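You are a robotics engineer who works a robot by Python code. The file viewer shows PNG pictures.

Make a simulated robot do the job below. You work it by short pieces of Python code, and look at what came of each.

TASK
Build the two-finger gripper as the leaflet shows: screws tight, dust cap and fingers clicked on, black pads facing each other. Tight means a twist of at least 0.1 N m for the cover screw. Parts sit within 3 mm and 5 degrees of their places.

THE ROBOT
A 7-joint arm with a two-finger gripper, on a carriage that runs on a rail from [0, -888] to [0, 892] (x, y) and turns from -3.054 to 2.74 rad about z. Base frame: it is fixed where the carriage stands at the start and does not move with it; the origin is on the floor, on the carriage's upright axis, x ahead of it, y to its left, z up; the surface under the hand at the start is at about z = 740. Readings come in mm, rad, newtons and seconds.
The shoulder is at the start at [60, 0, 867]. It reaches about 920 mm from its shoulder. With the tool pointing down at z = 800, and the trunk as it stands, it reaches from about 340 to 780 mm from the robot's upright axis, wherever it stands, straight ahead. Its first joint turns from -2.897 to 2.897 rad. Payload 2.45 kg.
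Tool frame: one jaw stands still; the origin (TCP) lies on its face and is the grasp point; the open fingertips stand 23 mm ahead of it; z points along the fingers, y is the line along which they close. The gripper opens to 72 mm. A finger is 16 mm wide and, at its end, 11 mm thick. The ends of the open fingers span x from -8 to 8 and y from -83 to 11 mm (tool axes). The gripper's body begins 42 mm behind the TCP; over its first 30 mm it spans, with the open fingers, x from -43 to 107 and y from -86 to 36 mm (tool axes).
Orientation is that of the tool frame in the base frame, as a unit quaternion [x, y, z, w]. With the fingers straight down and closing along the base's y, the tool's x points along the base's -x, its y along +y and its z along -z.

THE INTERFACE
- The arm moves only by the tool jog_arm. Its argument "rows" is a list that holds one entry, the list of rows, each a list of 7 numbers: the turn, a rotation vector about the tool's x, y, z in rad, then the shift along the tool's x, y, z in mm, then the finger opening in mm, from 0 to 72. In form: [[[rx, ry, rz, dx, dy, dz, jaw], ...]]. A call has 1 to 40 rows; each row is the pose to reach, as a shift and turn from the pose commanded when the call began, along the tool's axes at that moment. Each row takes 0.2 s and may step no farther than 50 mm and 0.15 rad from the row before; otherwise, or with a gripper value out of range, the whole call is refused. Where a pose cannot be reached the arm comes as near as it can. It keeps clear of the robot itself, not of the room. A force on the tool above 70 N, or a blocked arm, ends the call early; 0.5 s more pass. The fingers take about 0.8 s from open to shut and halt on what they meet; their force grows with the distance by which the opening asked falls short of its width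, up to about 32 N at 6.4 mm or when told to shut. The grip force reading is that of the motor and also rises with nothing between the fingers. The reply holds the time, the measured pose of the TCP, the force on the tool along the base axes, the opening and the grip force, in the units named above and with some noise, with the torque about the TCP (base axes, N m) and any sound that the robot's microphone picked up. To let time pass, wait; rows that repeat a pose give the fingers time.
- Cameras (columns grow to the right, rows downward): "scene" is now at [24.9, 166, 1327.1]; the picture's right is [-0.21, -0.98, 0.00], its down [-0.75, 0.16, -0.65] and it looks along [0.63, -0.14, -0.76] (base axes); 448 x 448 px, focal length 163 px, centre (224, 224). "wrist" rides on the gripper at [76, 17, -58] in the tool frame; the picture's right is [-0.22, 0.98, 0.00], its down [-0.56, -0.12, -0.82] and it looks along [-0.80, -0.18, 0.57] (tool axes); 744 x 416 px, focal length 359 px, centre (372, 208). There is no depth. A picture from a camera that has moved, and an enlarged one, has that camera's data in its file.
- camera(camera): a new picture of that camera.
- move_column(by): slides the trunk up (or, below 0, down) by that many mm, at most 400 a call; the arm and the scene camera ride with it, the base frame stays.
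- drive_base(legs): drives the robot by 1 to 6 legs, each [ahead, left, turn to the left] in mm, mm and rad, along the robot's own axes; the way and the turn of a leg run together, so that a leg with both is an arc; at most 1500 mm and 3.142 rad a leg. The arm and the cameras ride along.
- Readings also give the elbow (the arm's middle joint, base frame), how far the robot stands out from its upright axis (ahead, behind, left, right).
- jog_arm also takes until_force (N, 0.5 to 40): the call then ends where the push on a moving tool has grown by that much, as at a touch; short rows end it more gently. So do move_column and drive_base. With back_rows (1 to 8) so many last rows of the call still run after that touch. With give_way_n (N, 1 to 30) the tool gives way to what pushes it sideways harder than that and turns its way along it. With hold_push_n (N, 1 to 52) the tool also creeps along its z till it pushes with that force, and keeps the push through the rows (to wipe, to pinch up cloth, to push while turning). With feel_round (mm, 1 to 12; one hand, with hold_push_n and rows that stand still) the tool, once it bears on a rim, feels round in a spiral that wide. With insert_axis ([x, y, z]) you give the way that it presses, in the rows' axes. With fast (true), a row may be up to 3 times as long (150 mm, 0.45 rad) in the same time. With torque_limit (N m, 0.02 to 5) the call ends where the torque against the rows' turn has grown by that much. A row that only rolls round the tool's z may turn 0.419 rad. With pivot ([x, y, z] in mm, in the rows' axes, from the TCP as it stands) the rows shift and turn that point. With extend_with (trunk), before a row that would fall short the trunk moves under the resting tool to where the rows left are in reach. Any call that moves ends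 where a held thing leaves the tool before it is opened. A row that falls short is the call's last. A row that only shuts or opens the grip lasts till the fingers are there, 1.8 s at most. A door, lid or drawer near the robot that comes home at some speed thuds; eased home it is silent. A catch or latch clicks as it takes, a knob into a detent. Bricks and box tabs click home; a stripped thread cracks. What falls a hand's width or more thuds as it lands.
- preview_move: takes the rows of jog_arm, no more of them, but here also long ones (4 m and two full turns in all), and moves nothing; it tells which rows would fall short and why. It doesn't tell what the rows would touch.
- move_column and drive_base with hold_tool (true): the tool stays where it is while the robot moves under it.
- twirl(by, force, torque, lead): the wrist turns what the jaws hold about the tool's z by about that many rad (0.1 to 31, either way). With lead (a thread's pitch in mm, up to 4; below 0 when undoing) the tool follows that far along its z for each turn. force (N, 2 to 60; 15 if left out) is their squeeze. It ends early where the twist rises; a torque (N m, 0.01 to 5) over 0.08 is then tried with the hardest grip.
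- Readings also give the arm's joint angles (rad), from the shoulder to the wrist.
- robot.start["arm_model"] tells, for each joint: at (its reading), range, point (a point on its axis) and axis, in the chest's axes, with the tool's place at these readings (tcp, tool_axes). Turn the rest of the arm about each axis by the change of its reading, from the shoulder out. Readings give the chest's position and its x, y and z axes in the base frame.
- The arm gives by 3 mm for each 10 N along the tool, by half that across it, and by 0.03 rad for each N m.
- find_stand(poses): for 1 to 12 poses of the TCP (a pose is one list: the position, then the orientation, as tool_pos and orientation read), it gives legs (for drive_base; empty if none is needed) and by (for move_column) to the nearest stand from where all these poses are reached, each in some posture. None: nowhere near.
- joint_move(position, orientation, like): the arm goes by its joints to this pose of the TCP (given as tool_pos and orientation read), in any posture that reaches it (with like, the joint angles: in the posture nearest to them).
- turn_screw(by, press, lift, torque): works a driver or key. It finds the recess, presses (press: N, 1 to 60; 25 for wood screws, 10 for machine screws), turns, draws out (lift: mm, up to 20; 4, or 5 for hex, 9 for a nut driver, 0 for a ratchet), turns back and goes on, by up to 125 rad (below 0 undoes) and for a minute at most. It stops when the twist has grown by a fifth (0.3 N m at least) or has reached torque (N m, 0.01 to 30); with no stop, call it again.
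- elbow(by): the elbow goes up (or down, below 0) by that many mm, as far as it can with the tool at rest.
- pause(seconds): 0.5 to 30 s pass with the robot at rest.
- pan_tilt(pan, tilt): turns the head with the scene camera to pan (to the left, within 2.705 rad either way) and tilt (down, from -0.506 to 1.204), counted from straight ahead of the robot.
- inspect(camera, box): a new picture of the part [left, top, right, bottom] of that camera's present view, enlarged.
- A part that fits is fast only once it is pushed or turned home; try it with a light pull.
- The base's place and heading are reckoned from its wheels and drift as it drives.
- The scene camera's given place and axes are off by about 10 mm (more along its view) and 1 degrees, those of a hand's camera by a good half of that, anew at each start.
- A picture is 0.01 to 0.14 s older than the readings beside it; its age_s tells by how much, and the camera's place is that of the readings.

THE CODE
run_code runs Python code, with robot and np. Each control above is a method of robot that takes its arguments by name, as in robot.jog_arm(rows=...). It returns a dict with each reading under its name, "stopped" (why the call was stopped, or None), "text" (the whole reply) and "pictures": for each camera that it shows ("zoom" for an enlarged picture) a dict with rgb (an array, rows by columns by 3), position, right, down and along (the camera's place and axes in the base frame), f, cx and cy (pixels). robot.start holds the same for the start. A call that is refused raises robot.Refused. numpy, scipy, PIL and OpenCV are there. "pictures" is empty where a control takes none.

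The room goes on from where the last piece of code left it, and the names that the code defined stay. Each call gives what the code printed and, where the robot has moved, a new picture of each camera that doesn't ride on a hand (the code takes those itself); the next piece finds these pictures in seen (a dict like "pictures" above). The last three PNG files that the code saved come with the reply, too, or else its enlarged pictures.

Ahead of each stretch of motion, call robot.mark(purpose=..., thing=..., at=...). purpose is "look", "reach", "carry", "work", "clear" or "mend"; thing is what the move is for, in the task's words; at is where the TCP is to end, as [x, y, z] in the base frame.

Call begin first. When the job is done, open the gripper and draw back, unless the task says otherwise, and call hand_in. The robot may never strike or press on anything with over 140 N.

Request:
begin()

```text
The code runs in /workdir/runs/start0.
t: 0.0
tool_pos: [369.4, 2.3, 1075.2]
orientation: [0.0, 1.0, 0.001, -0.001]
force: [0.7, 0.6, -0.1]
moment: [-0.03, 0.01, 0.03]
finger_gap: 71.7
grasp_force: 0.0
joint angles: [-0.007, -0.133, -0.002, 1.873, -0.508, 1.679, -0.503]
elbow: [42.0, 3.1, 1275.1]
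trunk travel left (down, up): [-350.0, 240.0]
robot x, y, heading: [1.4, 1.9, -0.001]
stands out: [431.0, 228.0, 1102.0, 1098.0]
chest position: [0.8, -0.3, 867.2]
chest axes: [[1.0, 0.0, 0.0], [0.0, 1.0, 0.0], [0.0, 0.0, 1.0]]
head pan, tilt: [-0.216, 0.869]
at 0 s; pictures: scene
```

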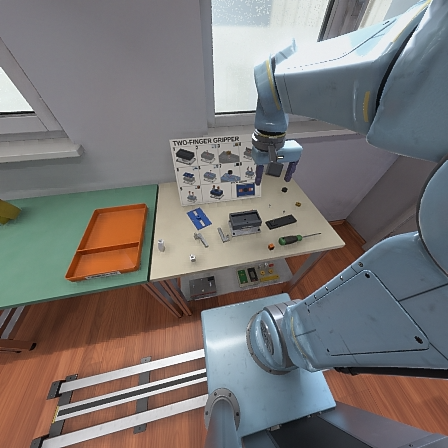

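```python
from PIL import Image
def save(p,name,s=1):
    im=Image.fromarray(p['rgb'].astype(np.uint8))
    if s!=1: im=im.resize((int(im.width*s),int(im.height*s)),Image.LANCZOS)
    im.save(name)
r=robot.inspect(camera='scene',box=[165,125,270,215]); save(r['pictures']['zoom'],'a.png',2)
print(r['text']); print(r['pictures']['zoom']['rgb'].shape)
r=robot.inspect(camera='scene',box=[150,150,350,290]); save(r['pictures']['zoom'],'b.png',2)
r=robot.camera(camera='wrist'); save(r['pictures']['wrist'],'c.png',2)
print({k:v for k,v in r['pictures']['wrist'].items() if k!='rgb'})
print(robot.start.keys()); print(robot.start['arm_model'])
```

```text
4.27 times; it has an f, cx and cy of its own
(448, 448, 3)
{'position': array([ 295.7,   16.9, 1133.7]), 'right': array([ 2.179e-01,  9.759e-01, -6.000e-04]), 'down': array([ 0.5605, -0.1246,  0.8186]), 'along': array([ 0.7989, -0.1788, -0.5742]), 'f': 359.3, 'cx': 372.0, 'cy': 208.0, 'age_s': 0.047}
dict_keys(['stopped', 'text', 't', 'tool_pos', 'orientation', 'force', 'moment', 'finger_gap', 'grasp_force', 'joint angles', 'elbow', 'trunk travel left (down, up)', 'robot x, y, heading', 'stands out', 'chest position', 'chest axes', 'head pan, tilt', 'pictures', 'arm_model'])
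{'at': [-0.00733, -0.13212, -0.00227, 1.87326, -0.50859, 1.67848, -0.503], 'range': [[-2.86234, 2.86234], [-1.46608, 2.05949], [-2.56563, 2.56563], [0.03491, 2.56563], [-2.86234, 2.86234], [-2.86234, 2.86234], [-3.00197, 3.00197]], 'point': [[60.0, 0.0, -168.4], [60.0, 0.0, 0.0], [44.0, -0.1, 120.7], [44.5, -0.2, 407.4], [153.2, 0.4, 427.5], [370.4, 1.5, 390.1], [370.4, 1.5, 320.1]], 'axis': [[0.0, 0.0, -1.0], [-0.0074, 1.0, 0.0], [-0.1317, -0.001, 0.9913], [-0.0052, 1.0, 0.0003], [0.9855, 0.0052, -0.1696], [0.4175, 0.7586, -0.5002], [-0.0001, 0.0, -1.0]], 'slides': [False, False, False, False, False, False, False], 'tcp': [370.4, 1.5, 208.5], 'tool_axes': [[-1.0, 0.0, 0.0001], [0.0, 1.0, 0.0], [-0.0001, 0.0, -1.0]]}
at 0 s; pictures: a.png, b.png, c.png
```

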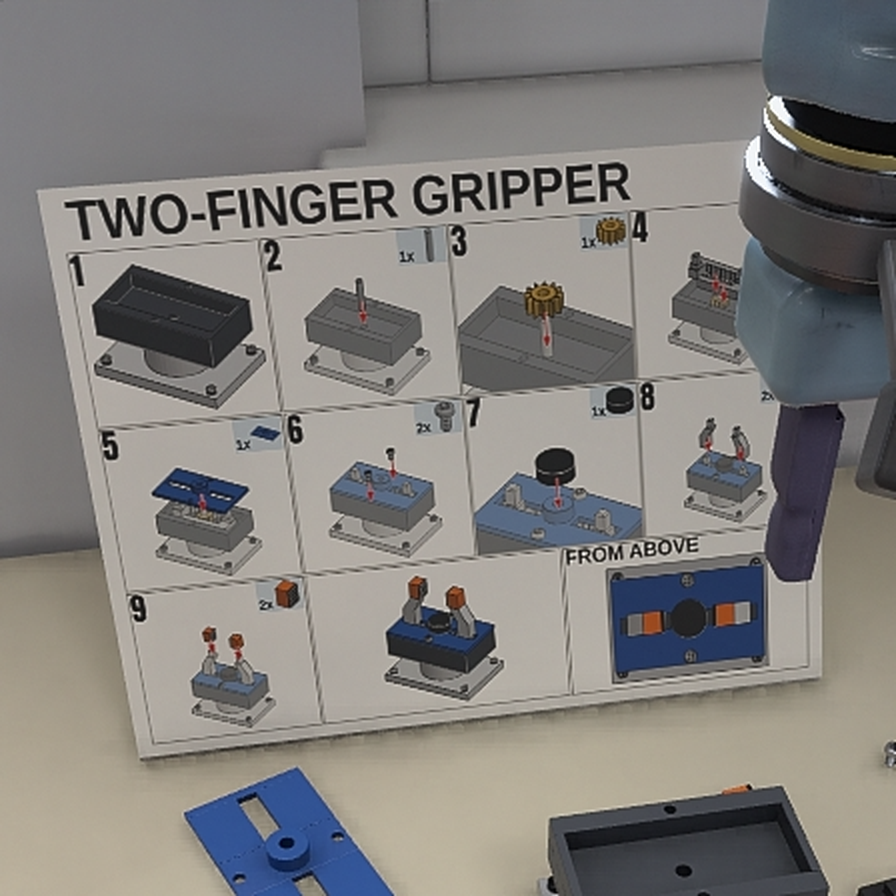

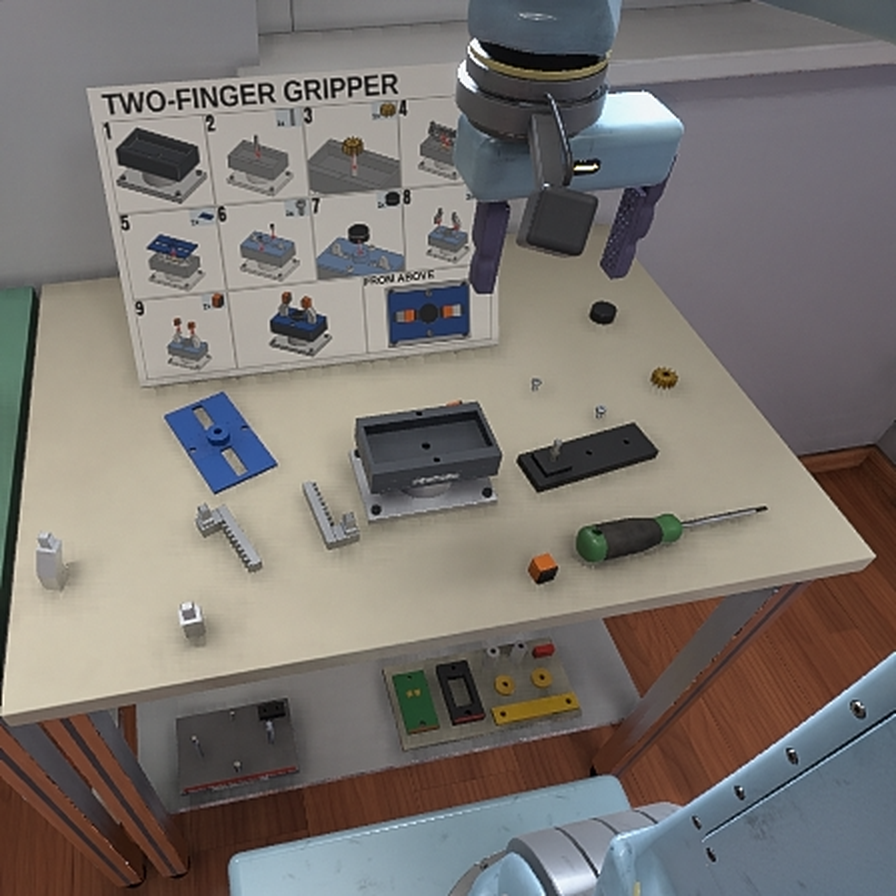

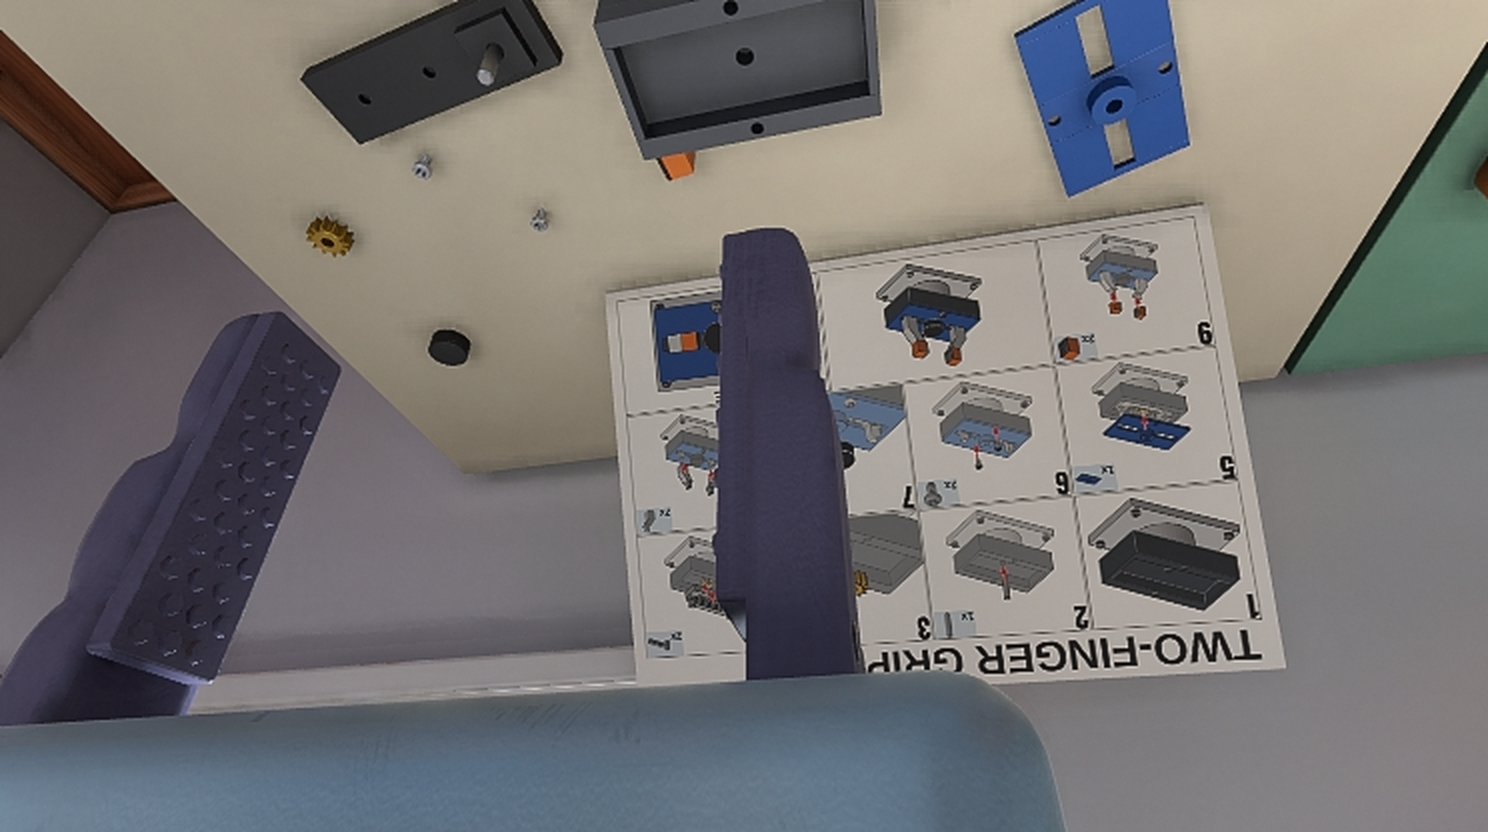

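```python
def zoom(cam,box,name=None,s=2,rot=False):
    r=robot.inspect(camera=cam,box=[float(b) for b in box]); p=r['pictures']['zoom']
    if name:
        im=Image.fromarray(p['rgb'].astype(np.uint8))
        im=im.resize((int(im.width*s),int(im.height*s)),Image.LANCZOS)
        if rot: im=im.rotate(180)
        im.save(name)
    return p
z1=zoom('scene',[170,135,245,210],'a.png',3)
z2=zoom('wrist',[300,240,424,340],'b.png',2,True)
z3=zoom('wrist',[300,130,424,270],'c.png',2,True)
print(z2['rgb'].shape, z2['f'],z3['rgb'].shape,z3['f'])
```

```text
(416, 744, 3) 1494.6 (416, 744, 3) 1067.5
at 0 s; pictures: a.png, b.png, c.png
```

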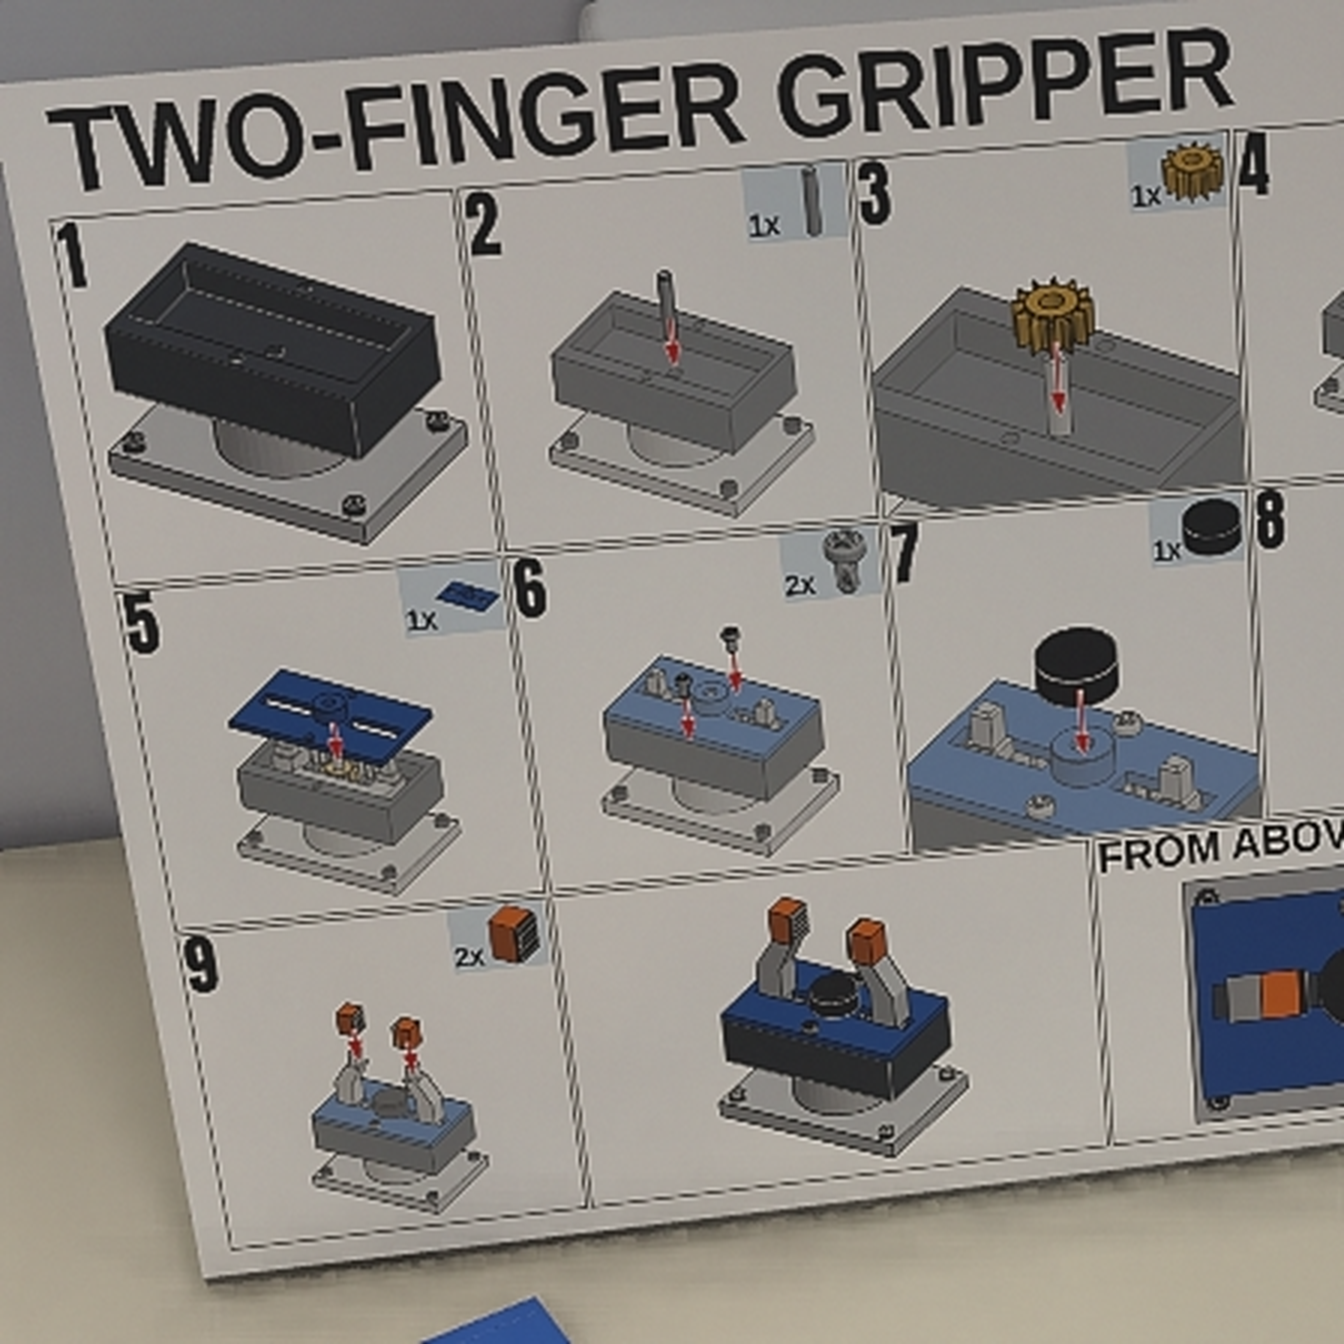

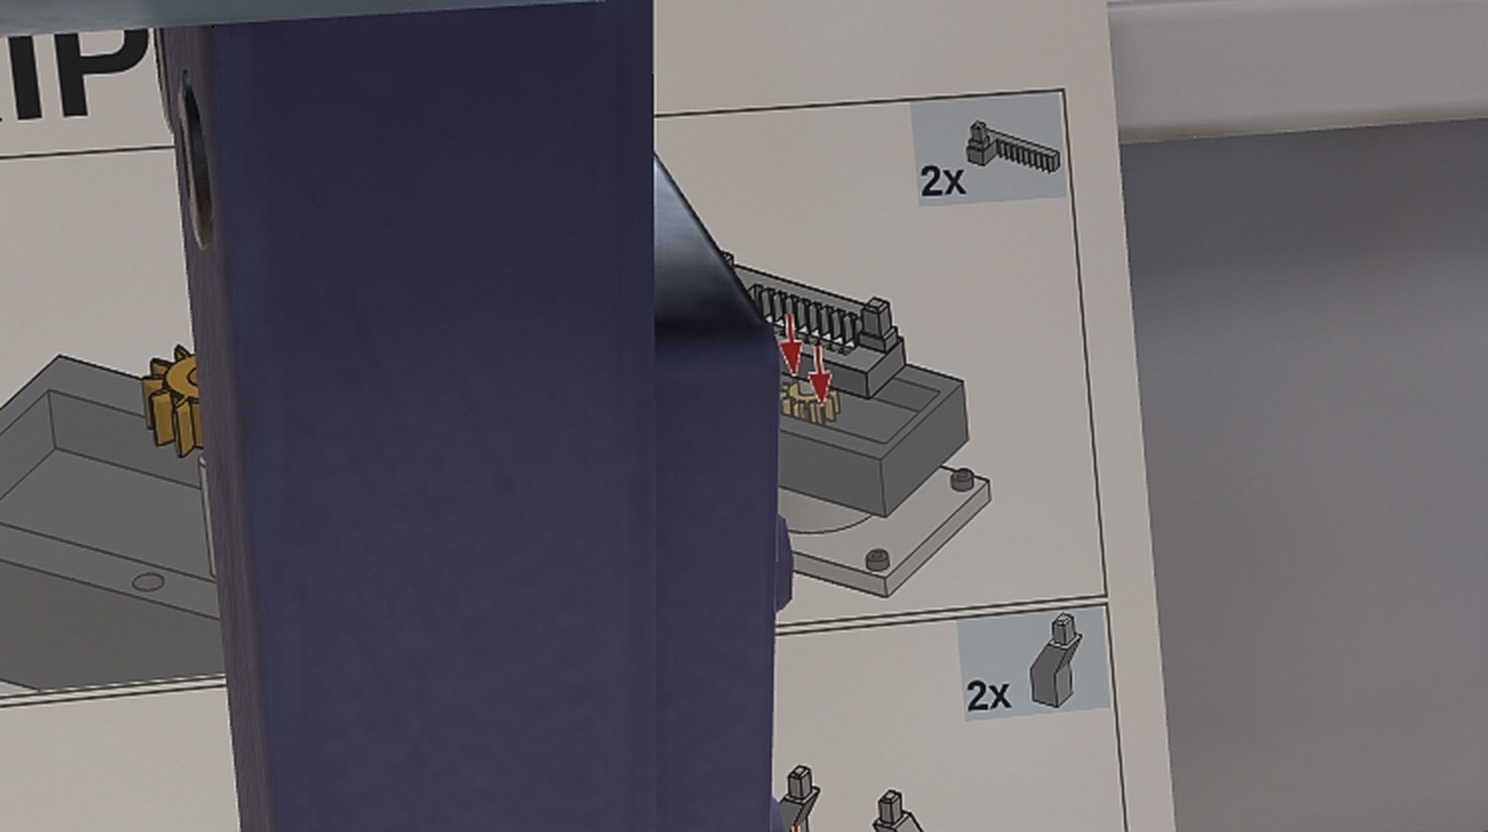

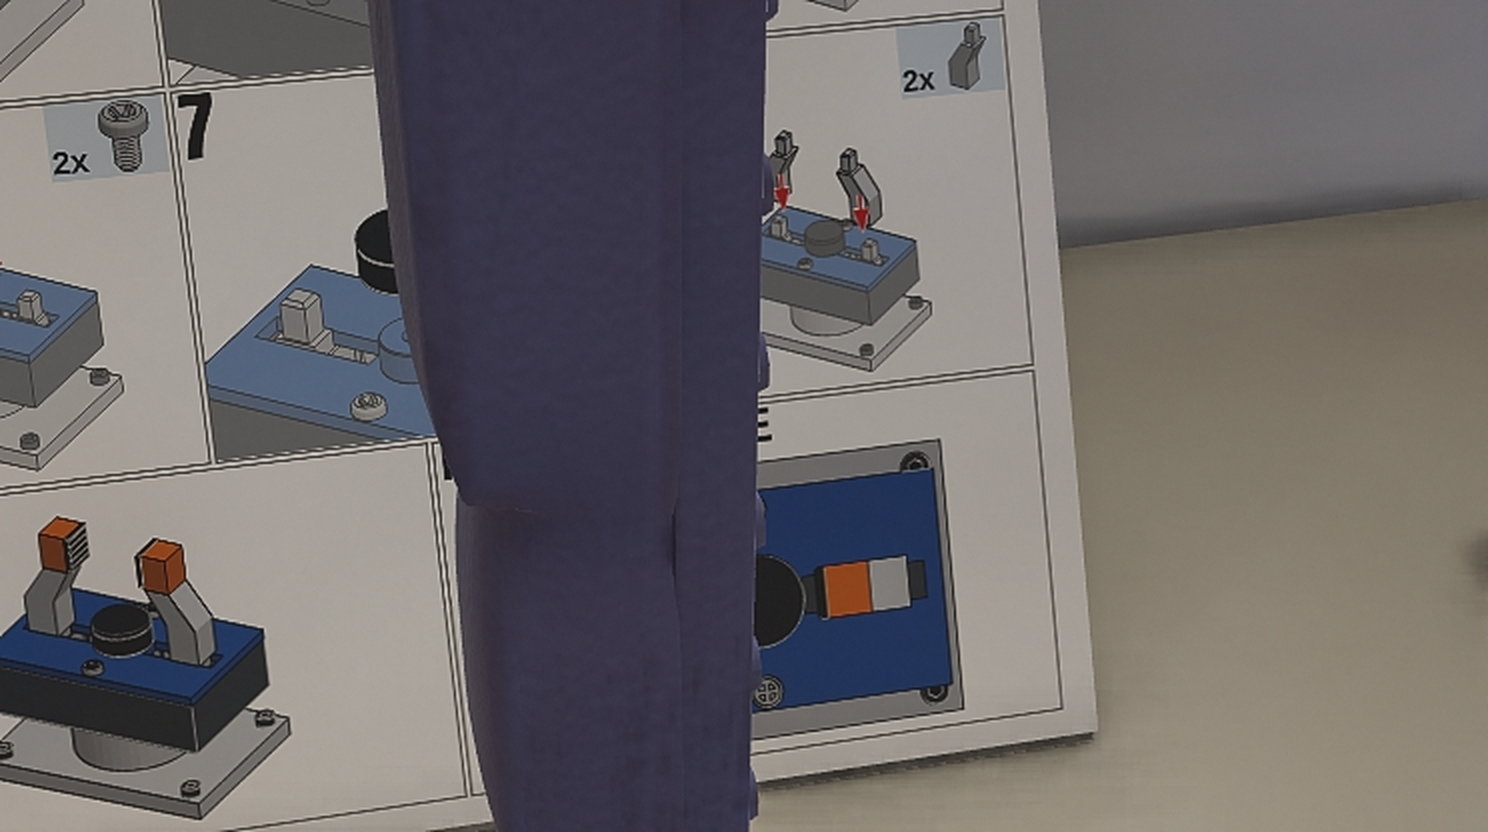

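```python
s1=zoom('scene',[150,200,225,275],'a.png',3)
s2=zoom('scene',[205,190,280,265],'b.png',3)
s3=zoom('scene',[255,180,330,255],'c.png',3)
print({k:v for k,v in s1.items() if k!='rgb'})
```

```text
{'position': array([  24.9,  166. , 1327.1]), 'right': array([-0.2144, -0.9768,  0.    ]), 'down': array([-0.7463,  0.1638, -0.6452]), 'along': array([ 0.6302, -0.1383, -0.7641]), 'f': 971.6, 'cx': 442.0, 'cy': 143.4, 'age_s': 0.051}
at 0 s; pictures: a.png, b.png, c.png
```

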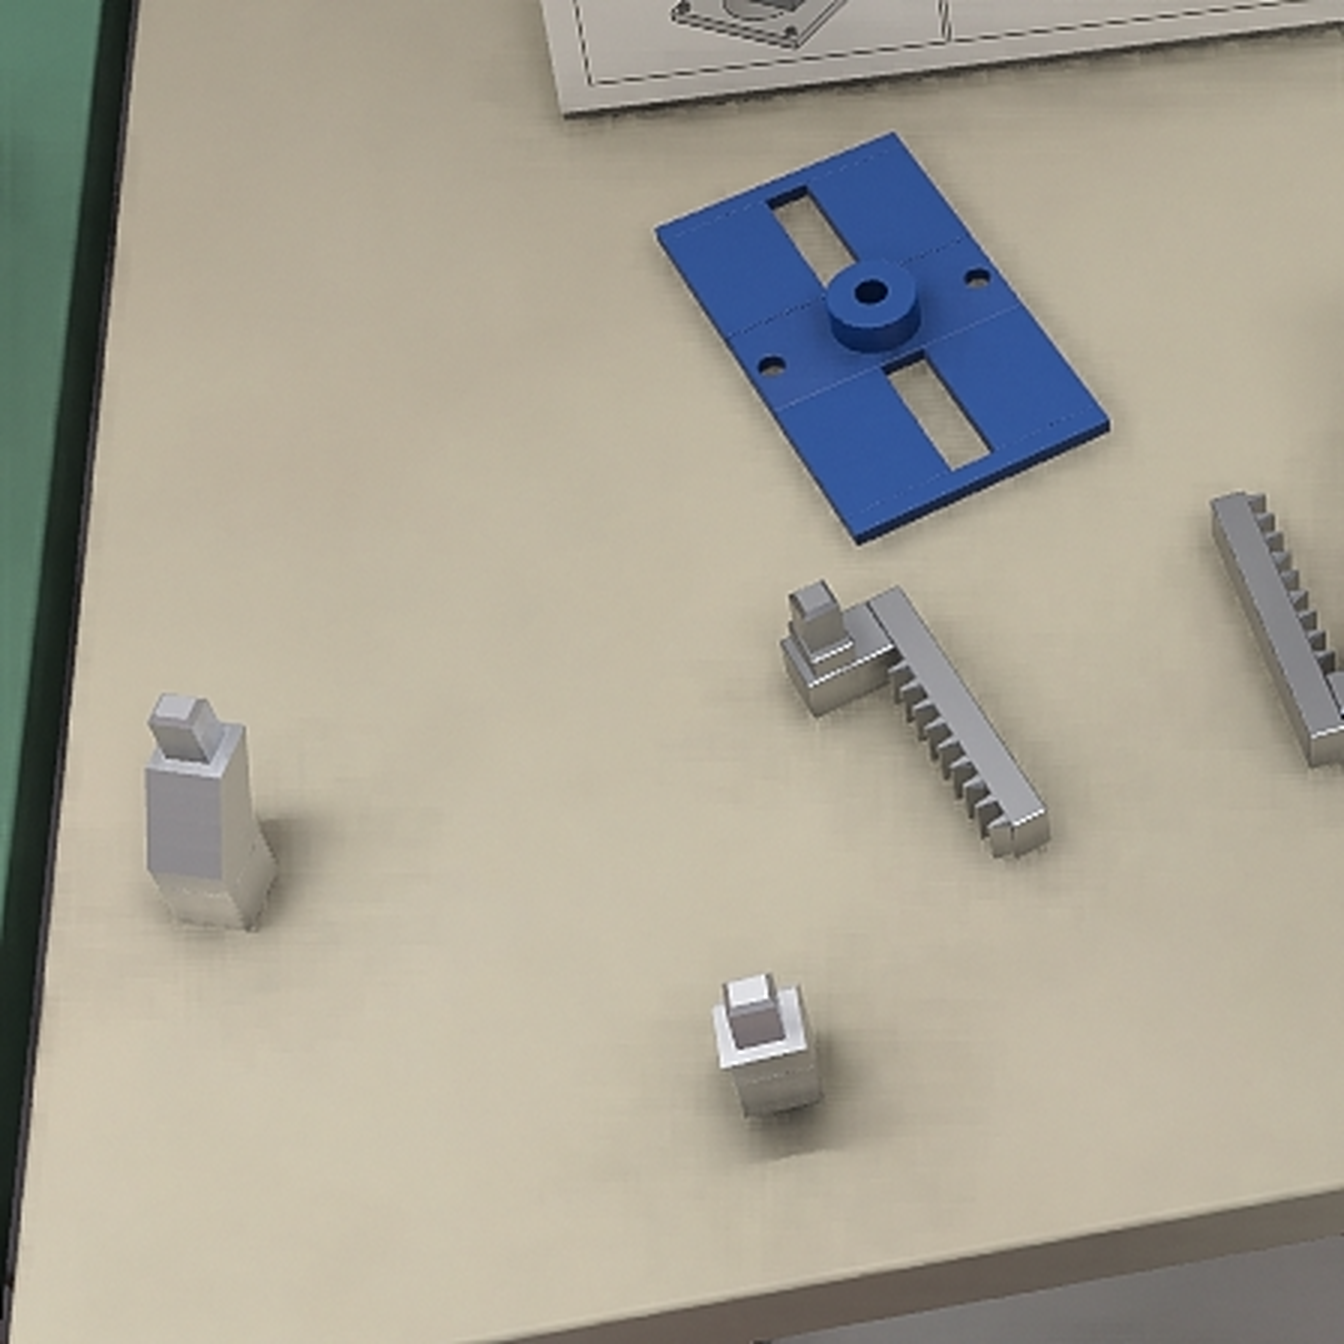

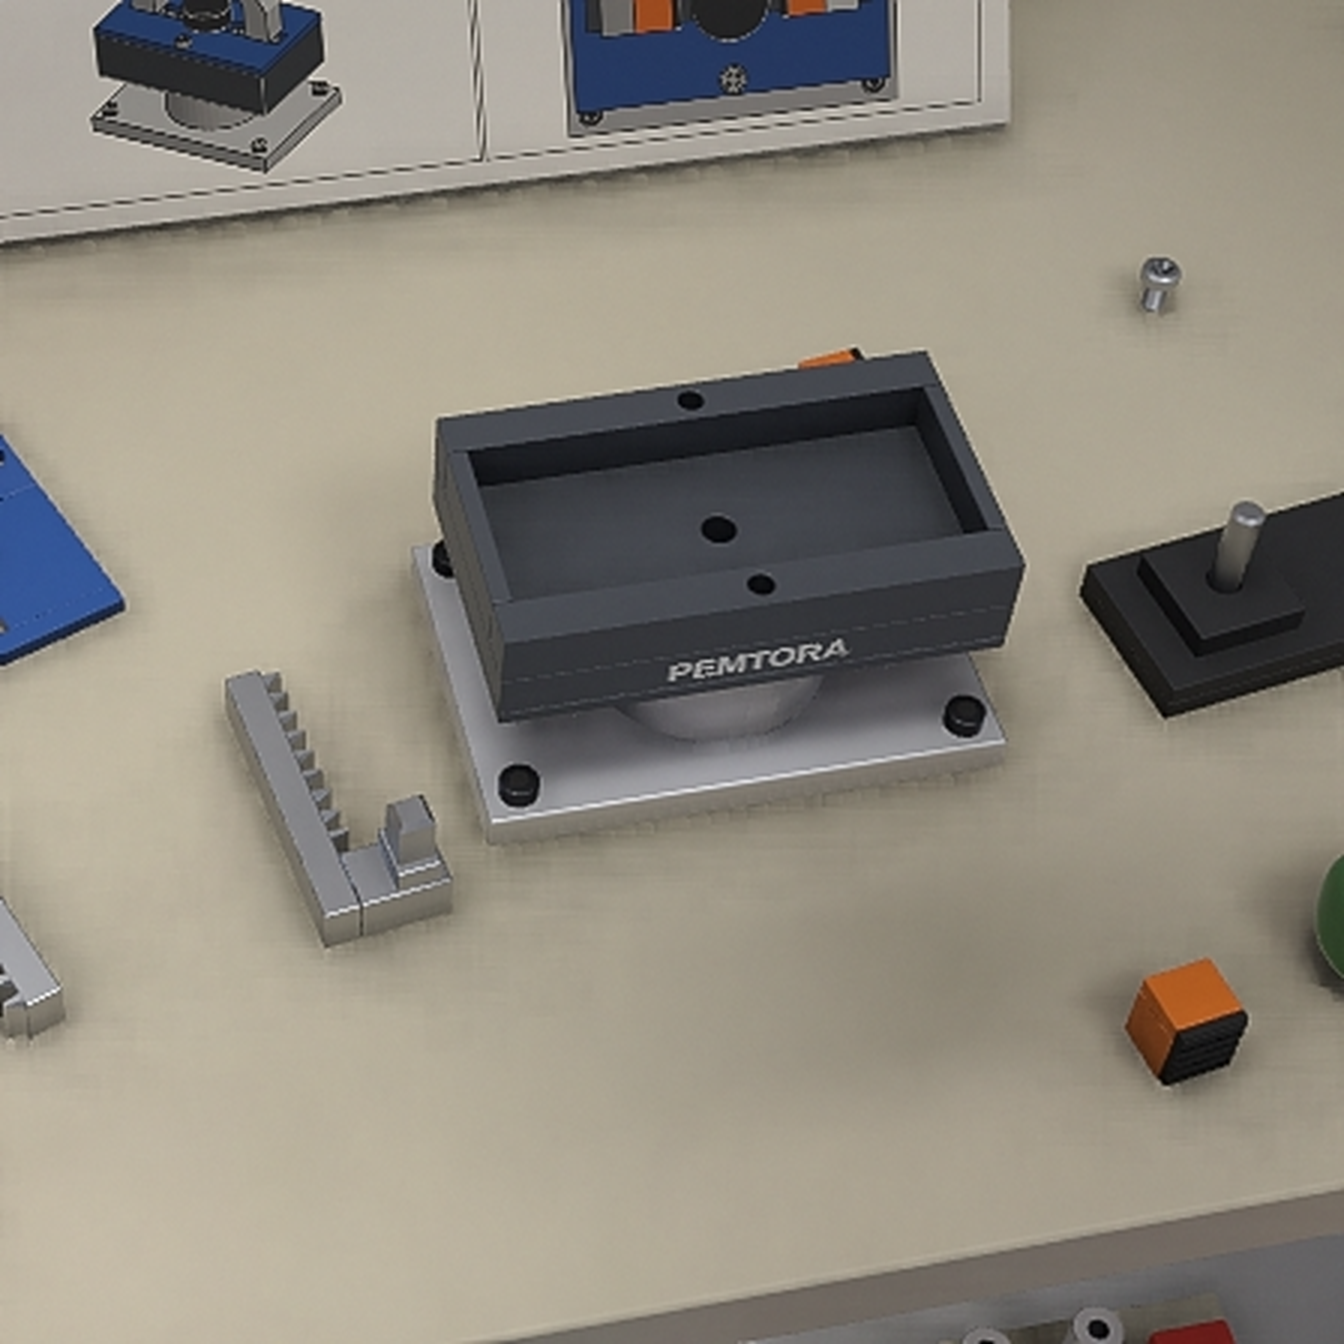

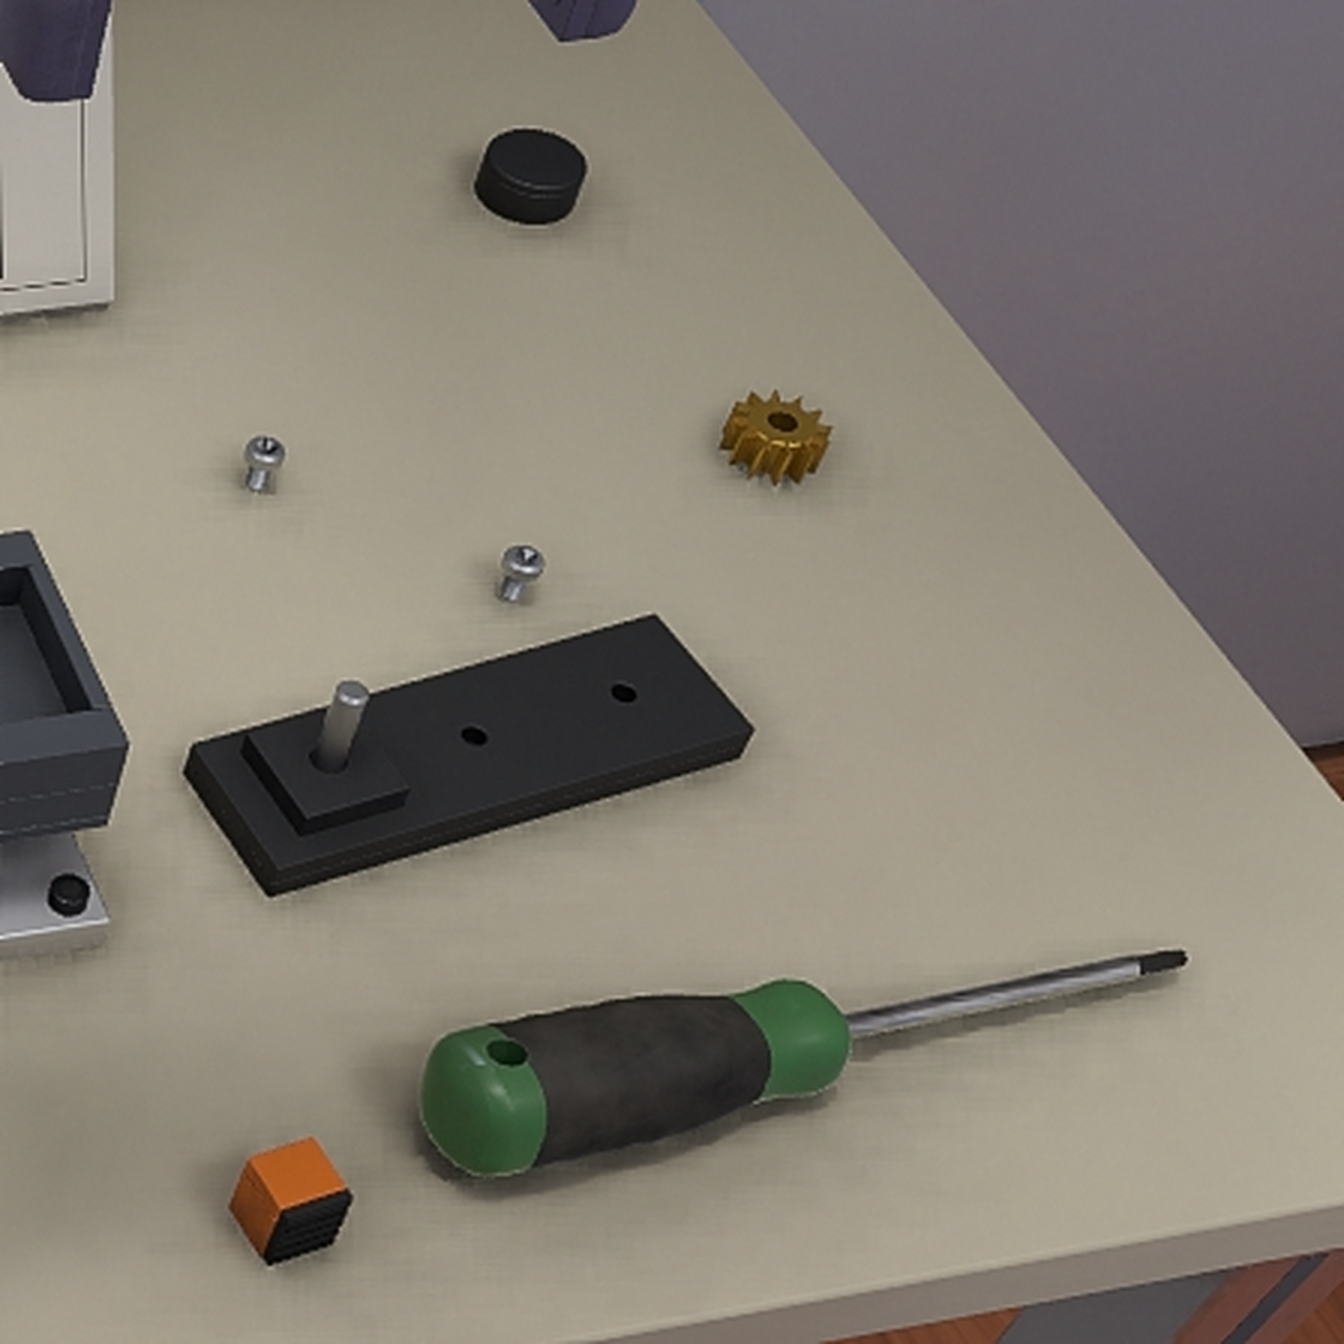

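```python
for i in range(4):
    r=robot.camera(camera='wrist'); p=r['pictures']['wrist']; print(r['text'][:200],[k for k in r], p['position'],p['along'],p['right'])
def ray(p,u,v):
    d=p['along']+p['right']*(u-p['cx'])/p['f']+p['down']*(v-p['cy'])/p['f']; return np.array(p['position']),d/np.linalg.norm(d)
def onz(p,u,v,z,s=1):
    o,d=ray(p,u/s,v/s); return o+d*(z-o[2])/d[2]
np.set_printoptions(precision=2,suppress=True,linewidth=160)
for n,p,u,v,z in [('cov1',s1,656,230,744),('cov2',s1,893,132,744),('cov3',s1,1110,421,744),('cov4',s1,857,537,744),('covh1',s1,771,365,744),('covh2',s1,977,277,744),
 ('fingA',s1,215,905,740),('fingB',s1,780,1090,740),('rackA end',s1,1025,815,750),('rackA c',s1,898,587,750),
 ('base1',s2,490,843,740),('base2',s2,1003,762,740),('screw1',s3,258,487,740),('screw2',s3,511,596,740),('gear',s3,782,421,750),('cap',s3,533,158,752),('pad',s3,297,1170,758),('sd tip',s3,1185,958,750),('sd end',s3,425,1105,756)]:
    print(n,onz(p,u,v,z,3))
```

```text
taken ['stopped', 'text', 'taken', 'pictures'] [ 295.7   16.9 1133.7] [ 0.7989 -0.1788 -0.5742] [ 2.179e-01  9.759e-01 -6.000e-04]
taken ['stopped', 'text', 'taken', 'pictures'] [ 295.7   16.9 1133.7] [ 0.7989 -0.1788 -0.5742] [ 2.179e-01  9.759e-01 -6.000e-04]
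taken ['stopped', 'text', 'taken', 'pictures'] [ 295.7   16.9 1133.7] [ 0.7989 -0.1788 -0.5742] [ 2.179e-01  9.759e-01 -6.000e-04]
taken ['stopped', 'text', 'taken', 'pictures'] [ 295.7   16.9 1133.7] [ 0.7989 -0.1788 -0.5742] [ 2.179e-01  9.759e-01 -6.000e-04]
cov1 [616.88 226.74 744.  ]
cov2 [641.67 157.69 744.  ]
cov3 [521.06 115.17 744.  ]
cov4 [496.68 184.41 744.  ]
covh1 [559.81 200.24 744.  ]
covh2 [579.98 142.08 744.  ]
fingA [423.65 342.09 740.  ]
fingB [348.35 218.73 740.  ]
rackA end [401.23 155.26 750.  ]
rackA c [473.93 176.07 750.  ]
base1 [427.44  39.87 740.  ]
base2 [423.98 -92.81 740.  ]
screw1 [ 570.03 -194.22  740.  ]
screw2 [ 513.94 -246.18  740.  ]
gear [ 553.91 -347.22  750.  ]
cap [ 680.09 -329.89  752.  ]
pad [ 339.96 -103.99  758.  ]
sd tip [ 355.15 -346.62  750.  ]
sd end [ 351.47 -141.48  756.  ]
at 0 s; pictures: none, as the robot has not moved
```

```python
import time, cv2, pickle
def mosaic(cam,box,k=6):
    # returns picture dict with k-times enlarged mosaic of the box
    W,H=(744,416) if cam=='wrist' else (448,448)
    base=robot.camera(camera=cam)['pictures'][cam]
    l,t,r_,b=box; tw,th=W/k,H/k
    out=np.zeros((int((b-t)*k),int((r_-l)*k),3),np.uint8)
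    P=dict(base); P['f']=base['f']*k; P['cx']=(base['cx']-l)*k; P['cy']=(base['cy']-t)*k
    nx=max(1,int(np.ceil((r_-l)/(tw-2)))); ny=max(1,int(np.ceil((b-t)/(th-2))))
    for j in range(ny):
        for i in range(nx):
            x0=min(max(l-1+i*(tw-2),0),W-tw); y0=min(max(t-1+j*(th-2),0),H-th)
            z=robot.inspect(camera=cam,box=[x0,y0,x0+tw,y0+th])['pictures']['zoom']
            s=P['f']/z['f']
            M=np.array([[s,0,P['cx']-0.5-s*(z['cx']-0.5)],[0,s,P['cy']-0.5-s*(z['cy']-0.5)]])
            w=cv2.warpAffine(z['rgb'].astype(np.uint8),M,(out.shape[1],out.shape[0]),flags=cv2.INTER_CUBIC,borderMode=cv2.BORDER_REPLICATE)
            m=cv2.warpAffine(np.ones(z['rgb'].shape[:2],np.uint8),M,(out.shape[1],out.shape[0]),flags=cv2.INTER_NEAREST)>0
            out[m]=w[m]
    P['rgb']=out; P['cam']=cam
    return P
t0=time.time()
V={}
V['w0']=mosaic('wrist',[140,0,620,200],6); print(time.time()-t0)
V['s0']=mosaic('scene',[150,180,330,275],6); print(time.time()-t0)
save(V['w0'],'a.png',0.6); save(V['s0'],'b.png',1.5)
```

```text
10.396082401275635
14.118168115615845
at 0 s; pictures: a.png, b.png
```

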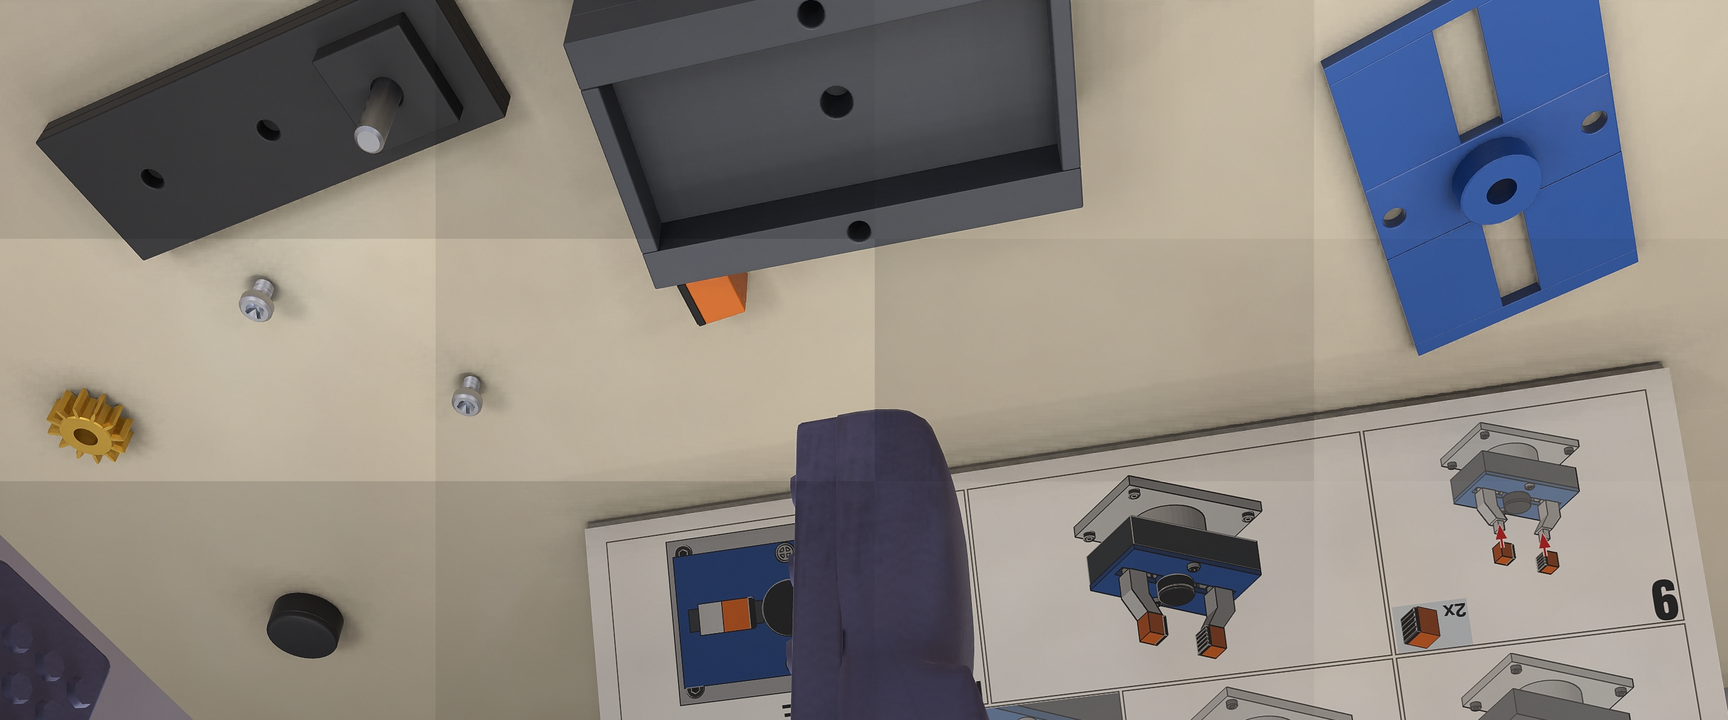

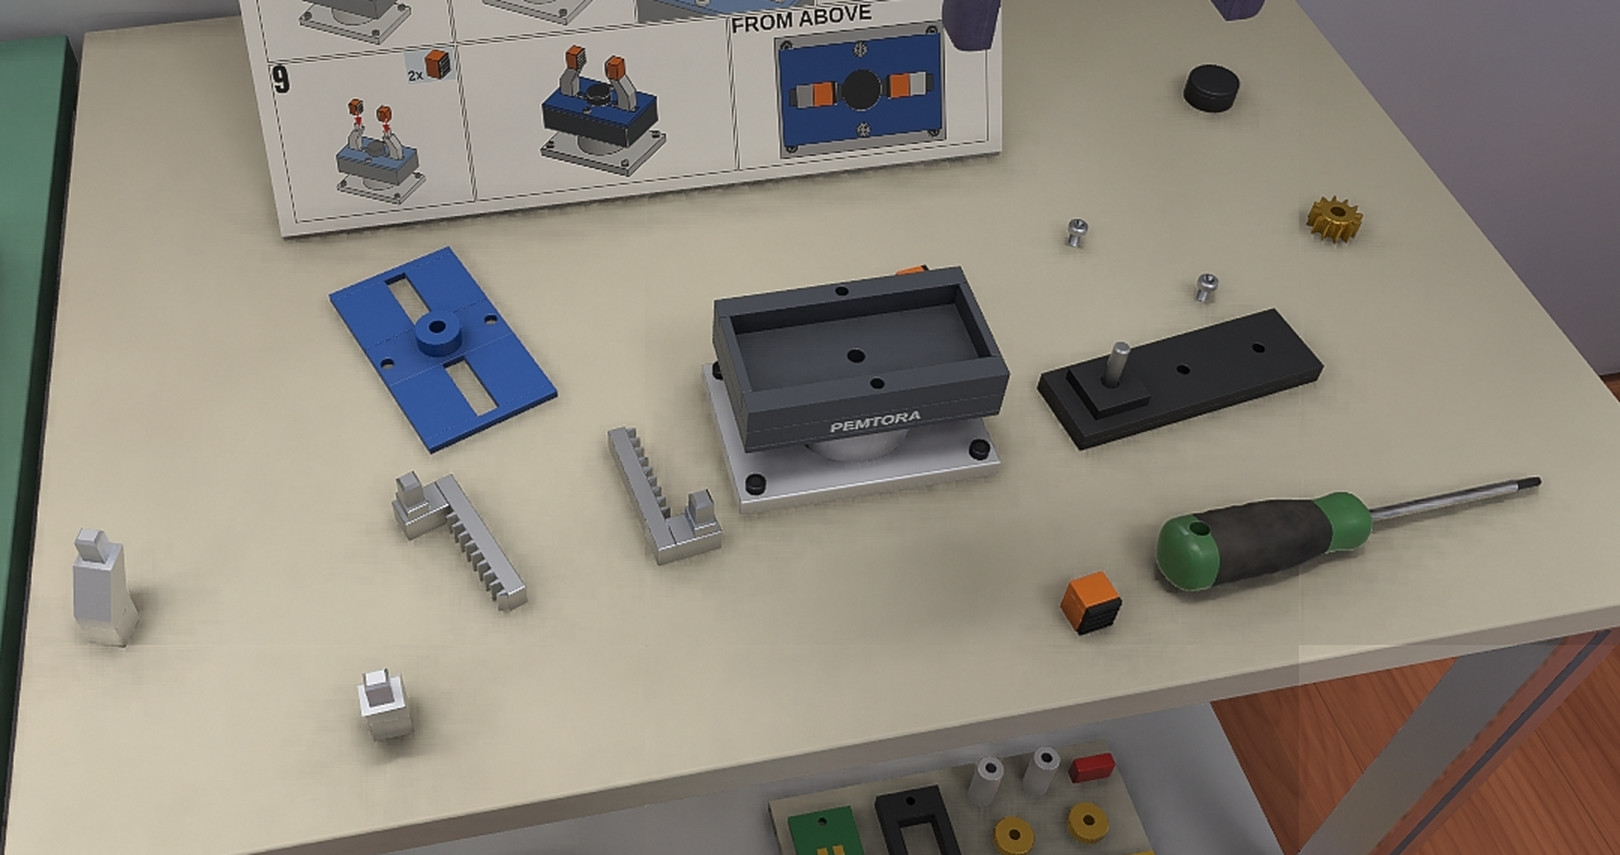

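```python
from PIL import ImageDraw
from scipy.optimize import least_squares
from scipy.spatial.transform import Rotation as Rot
from scipy import ndimage as ndi
OBS={}  # (view,name)->uv (continuous pixel coords, pixel centre at +0.5)
def darkhole(P,u,v,R=40):
    g=P['rgb'].astype(float).sum(2); g=ndi.gaussian_filter(g,0.7)
    for it in range(2):
        pts=[]
        for a in np.linspace(0,2*np.pi,48,endpoint=False):
            rr=np.arange(R*0.25,R,0.25); pr=ndi.map_coordinates(g,[v-0.5+rr*np.sin(a),u-0.5+rr*np.cos(a)],order=1,mode='nearest')
            d=np.gradient(ndi.gaussian_filter1d(pr,2)); i=np.argmax(d); pts.append([u+rr[i]*np.cos(a),v+rr[i]*np.sin(a)])
        pts=np.array(pts,np.float32)
        for k in range(4):
            e=cv2.fitEllipse(pts); c=np.array(e[0]); th=np.radians(e[2]); q=(pts-c)@np.array([[np.cos(th),-np.sin(th)],[np.sin(th),np.cos(th)]])
            res=np.abs(np.hypot(q[:,0]/e[1][0]*2,q[:,1]/e[1][1]*2)-1); pts=pts[res<=max(np.percentile(res,88),0.02)]
        u,v=c
    return np.array([u,v]),e[1]
def montage(items,name,R=25,s=5,cols=6):
    # items: (view, label, uv)
    n=len(items); rows=(n+cols-1)//cols; S=2*R*s
    im=Image.new('RGB',(min(cols,n)*S,rows*S))
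    for i,(vw,lb,uv) in enumerate(items):
        P=V[vw]; M=np.array([[s,0,S/2-0.5-s*(uv[0]-0.5)],[0,s,S/2-0.5-s*(uv[1]-0.5)]],float)
        w=cv2.warpAffine(P['rgb'],M,(S,S),flags=cv2.INTER_CUBIC).astype(float)
        lo,hi=np.percentile(w,[0.5,99.5]); w=(np.clip((w-lo*0.7)/(hi-lo*0.7+1e-6),0,1)**0.75*255).astype(np.uint8)
        t=Image.fromarray(w); d=ImageDraw.Draw(t)
        for a,b in [(-30,-4),(4,30)]:
            d.line([S/2+a,S/2,S/2+b,S/2],fill=(255,0,0)); d.line([S/2,S/2+a,S/2,S/2+b],fill=(255,0,0))
        d.rectangle([0,0,S-1,S-1],outline=(255,255,255)); d.rectangle([0,0,110,12],fill=(0,0,0)); d.text((3,1),f'{vw} {lb}',fill=(255,255,0))
        im.paste(t,((i%cols)*S,(i//cols)*S))
    im.save(name)
def add(vw,sc,d):
    for k,uv in d.items(): OBS[(vw,k)]=np.array(uv,float)/sc
add('w0',0.6,dict(Hfl=(1083,206),Hfr=(656,289),Hnr=(564,44),hf=(859,231),hn=(811,13),hc=(836,102),pin=(369,139),k1=(268,130),k2=(152,179),gear=(85,436),cL=(1594,121),cR=(1394,217),cb=(1501,191),c1=(1638,262),c2=(1419,355),c3=(1322,69),K1=(143,260),K2=(36,143)))
add('s0',1.5,dict(Hfl=(717,300),Hfr=(961,267),Hnr=(1009,374),Hnl=(750,412),hf=(842,291),hn=(877,383),hc=(856,355.5),pin=(1121,348),k1=(1183,369.5),k2=(1258,348),gear=(1338,212),cL=(388,363),cR=(491,319),cb=(437,326),c1=(330,296),c2=(449,247),c3=(557,392),K1=(1274,309),K2=(1323,365)))
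for vw,R in [('w0',36),('s0',10)]:
    for k in ['hf','hn','hc','k1','k2','gear','cb']:
        c,ax=darkhole(V[vw],*OBS[(vw,k)],R); print(vw,k,c-OBS[(vw,k)],np.array(ax)); OBS[(vw,k)]=c
montage([(v,k,uv) for (v,k),uv in OBS.items() if v=='w0'],'a.png',30,4)
montage([(v,k,uv) for (v,k),uv in OBS.items() if v=='s0'],'b.png',12,10)
```

```text
w0 hf [1.59 7.54] [40.91 51.05]
w0 hn [0.21 2.19] [45.35 48.22]
w0 hc [1.1  0.25] [54.07 55.17]
w0 k1 [0.99 0.46] [30.64 43.78]
w0 k2 [ 1.02 -0.26] [27.52 43.38]
w0 gear [1.18 1.62] [23.98 42.94]
w0 cb [1.37 0.84] [36.12 56.12]
s0 hf [ 0.17 -1.57] [ 9.43 10.68]
s0 hn [0.24 0.36] [6.89 9.3 ]
s0 hc [0.11 0.47] [ 8.52 11.79]
s0 k1 [0.17 0.28] [6.22 8.55]
s0 k2 [0.35 0.31] [6.14 8.42]
s0 gear [ 0.76 -4.1 ] [12.42 14.53]
s0 cb [0.24 0.48] [ 7.91 10.91]
at 0 s; pictures: a.png, b.png
```

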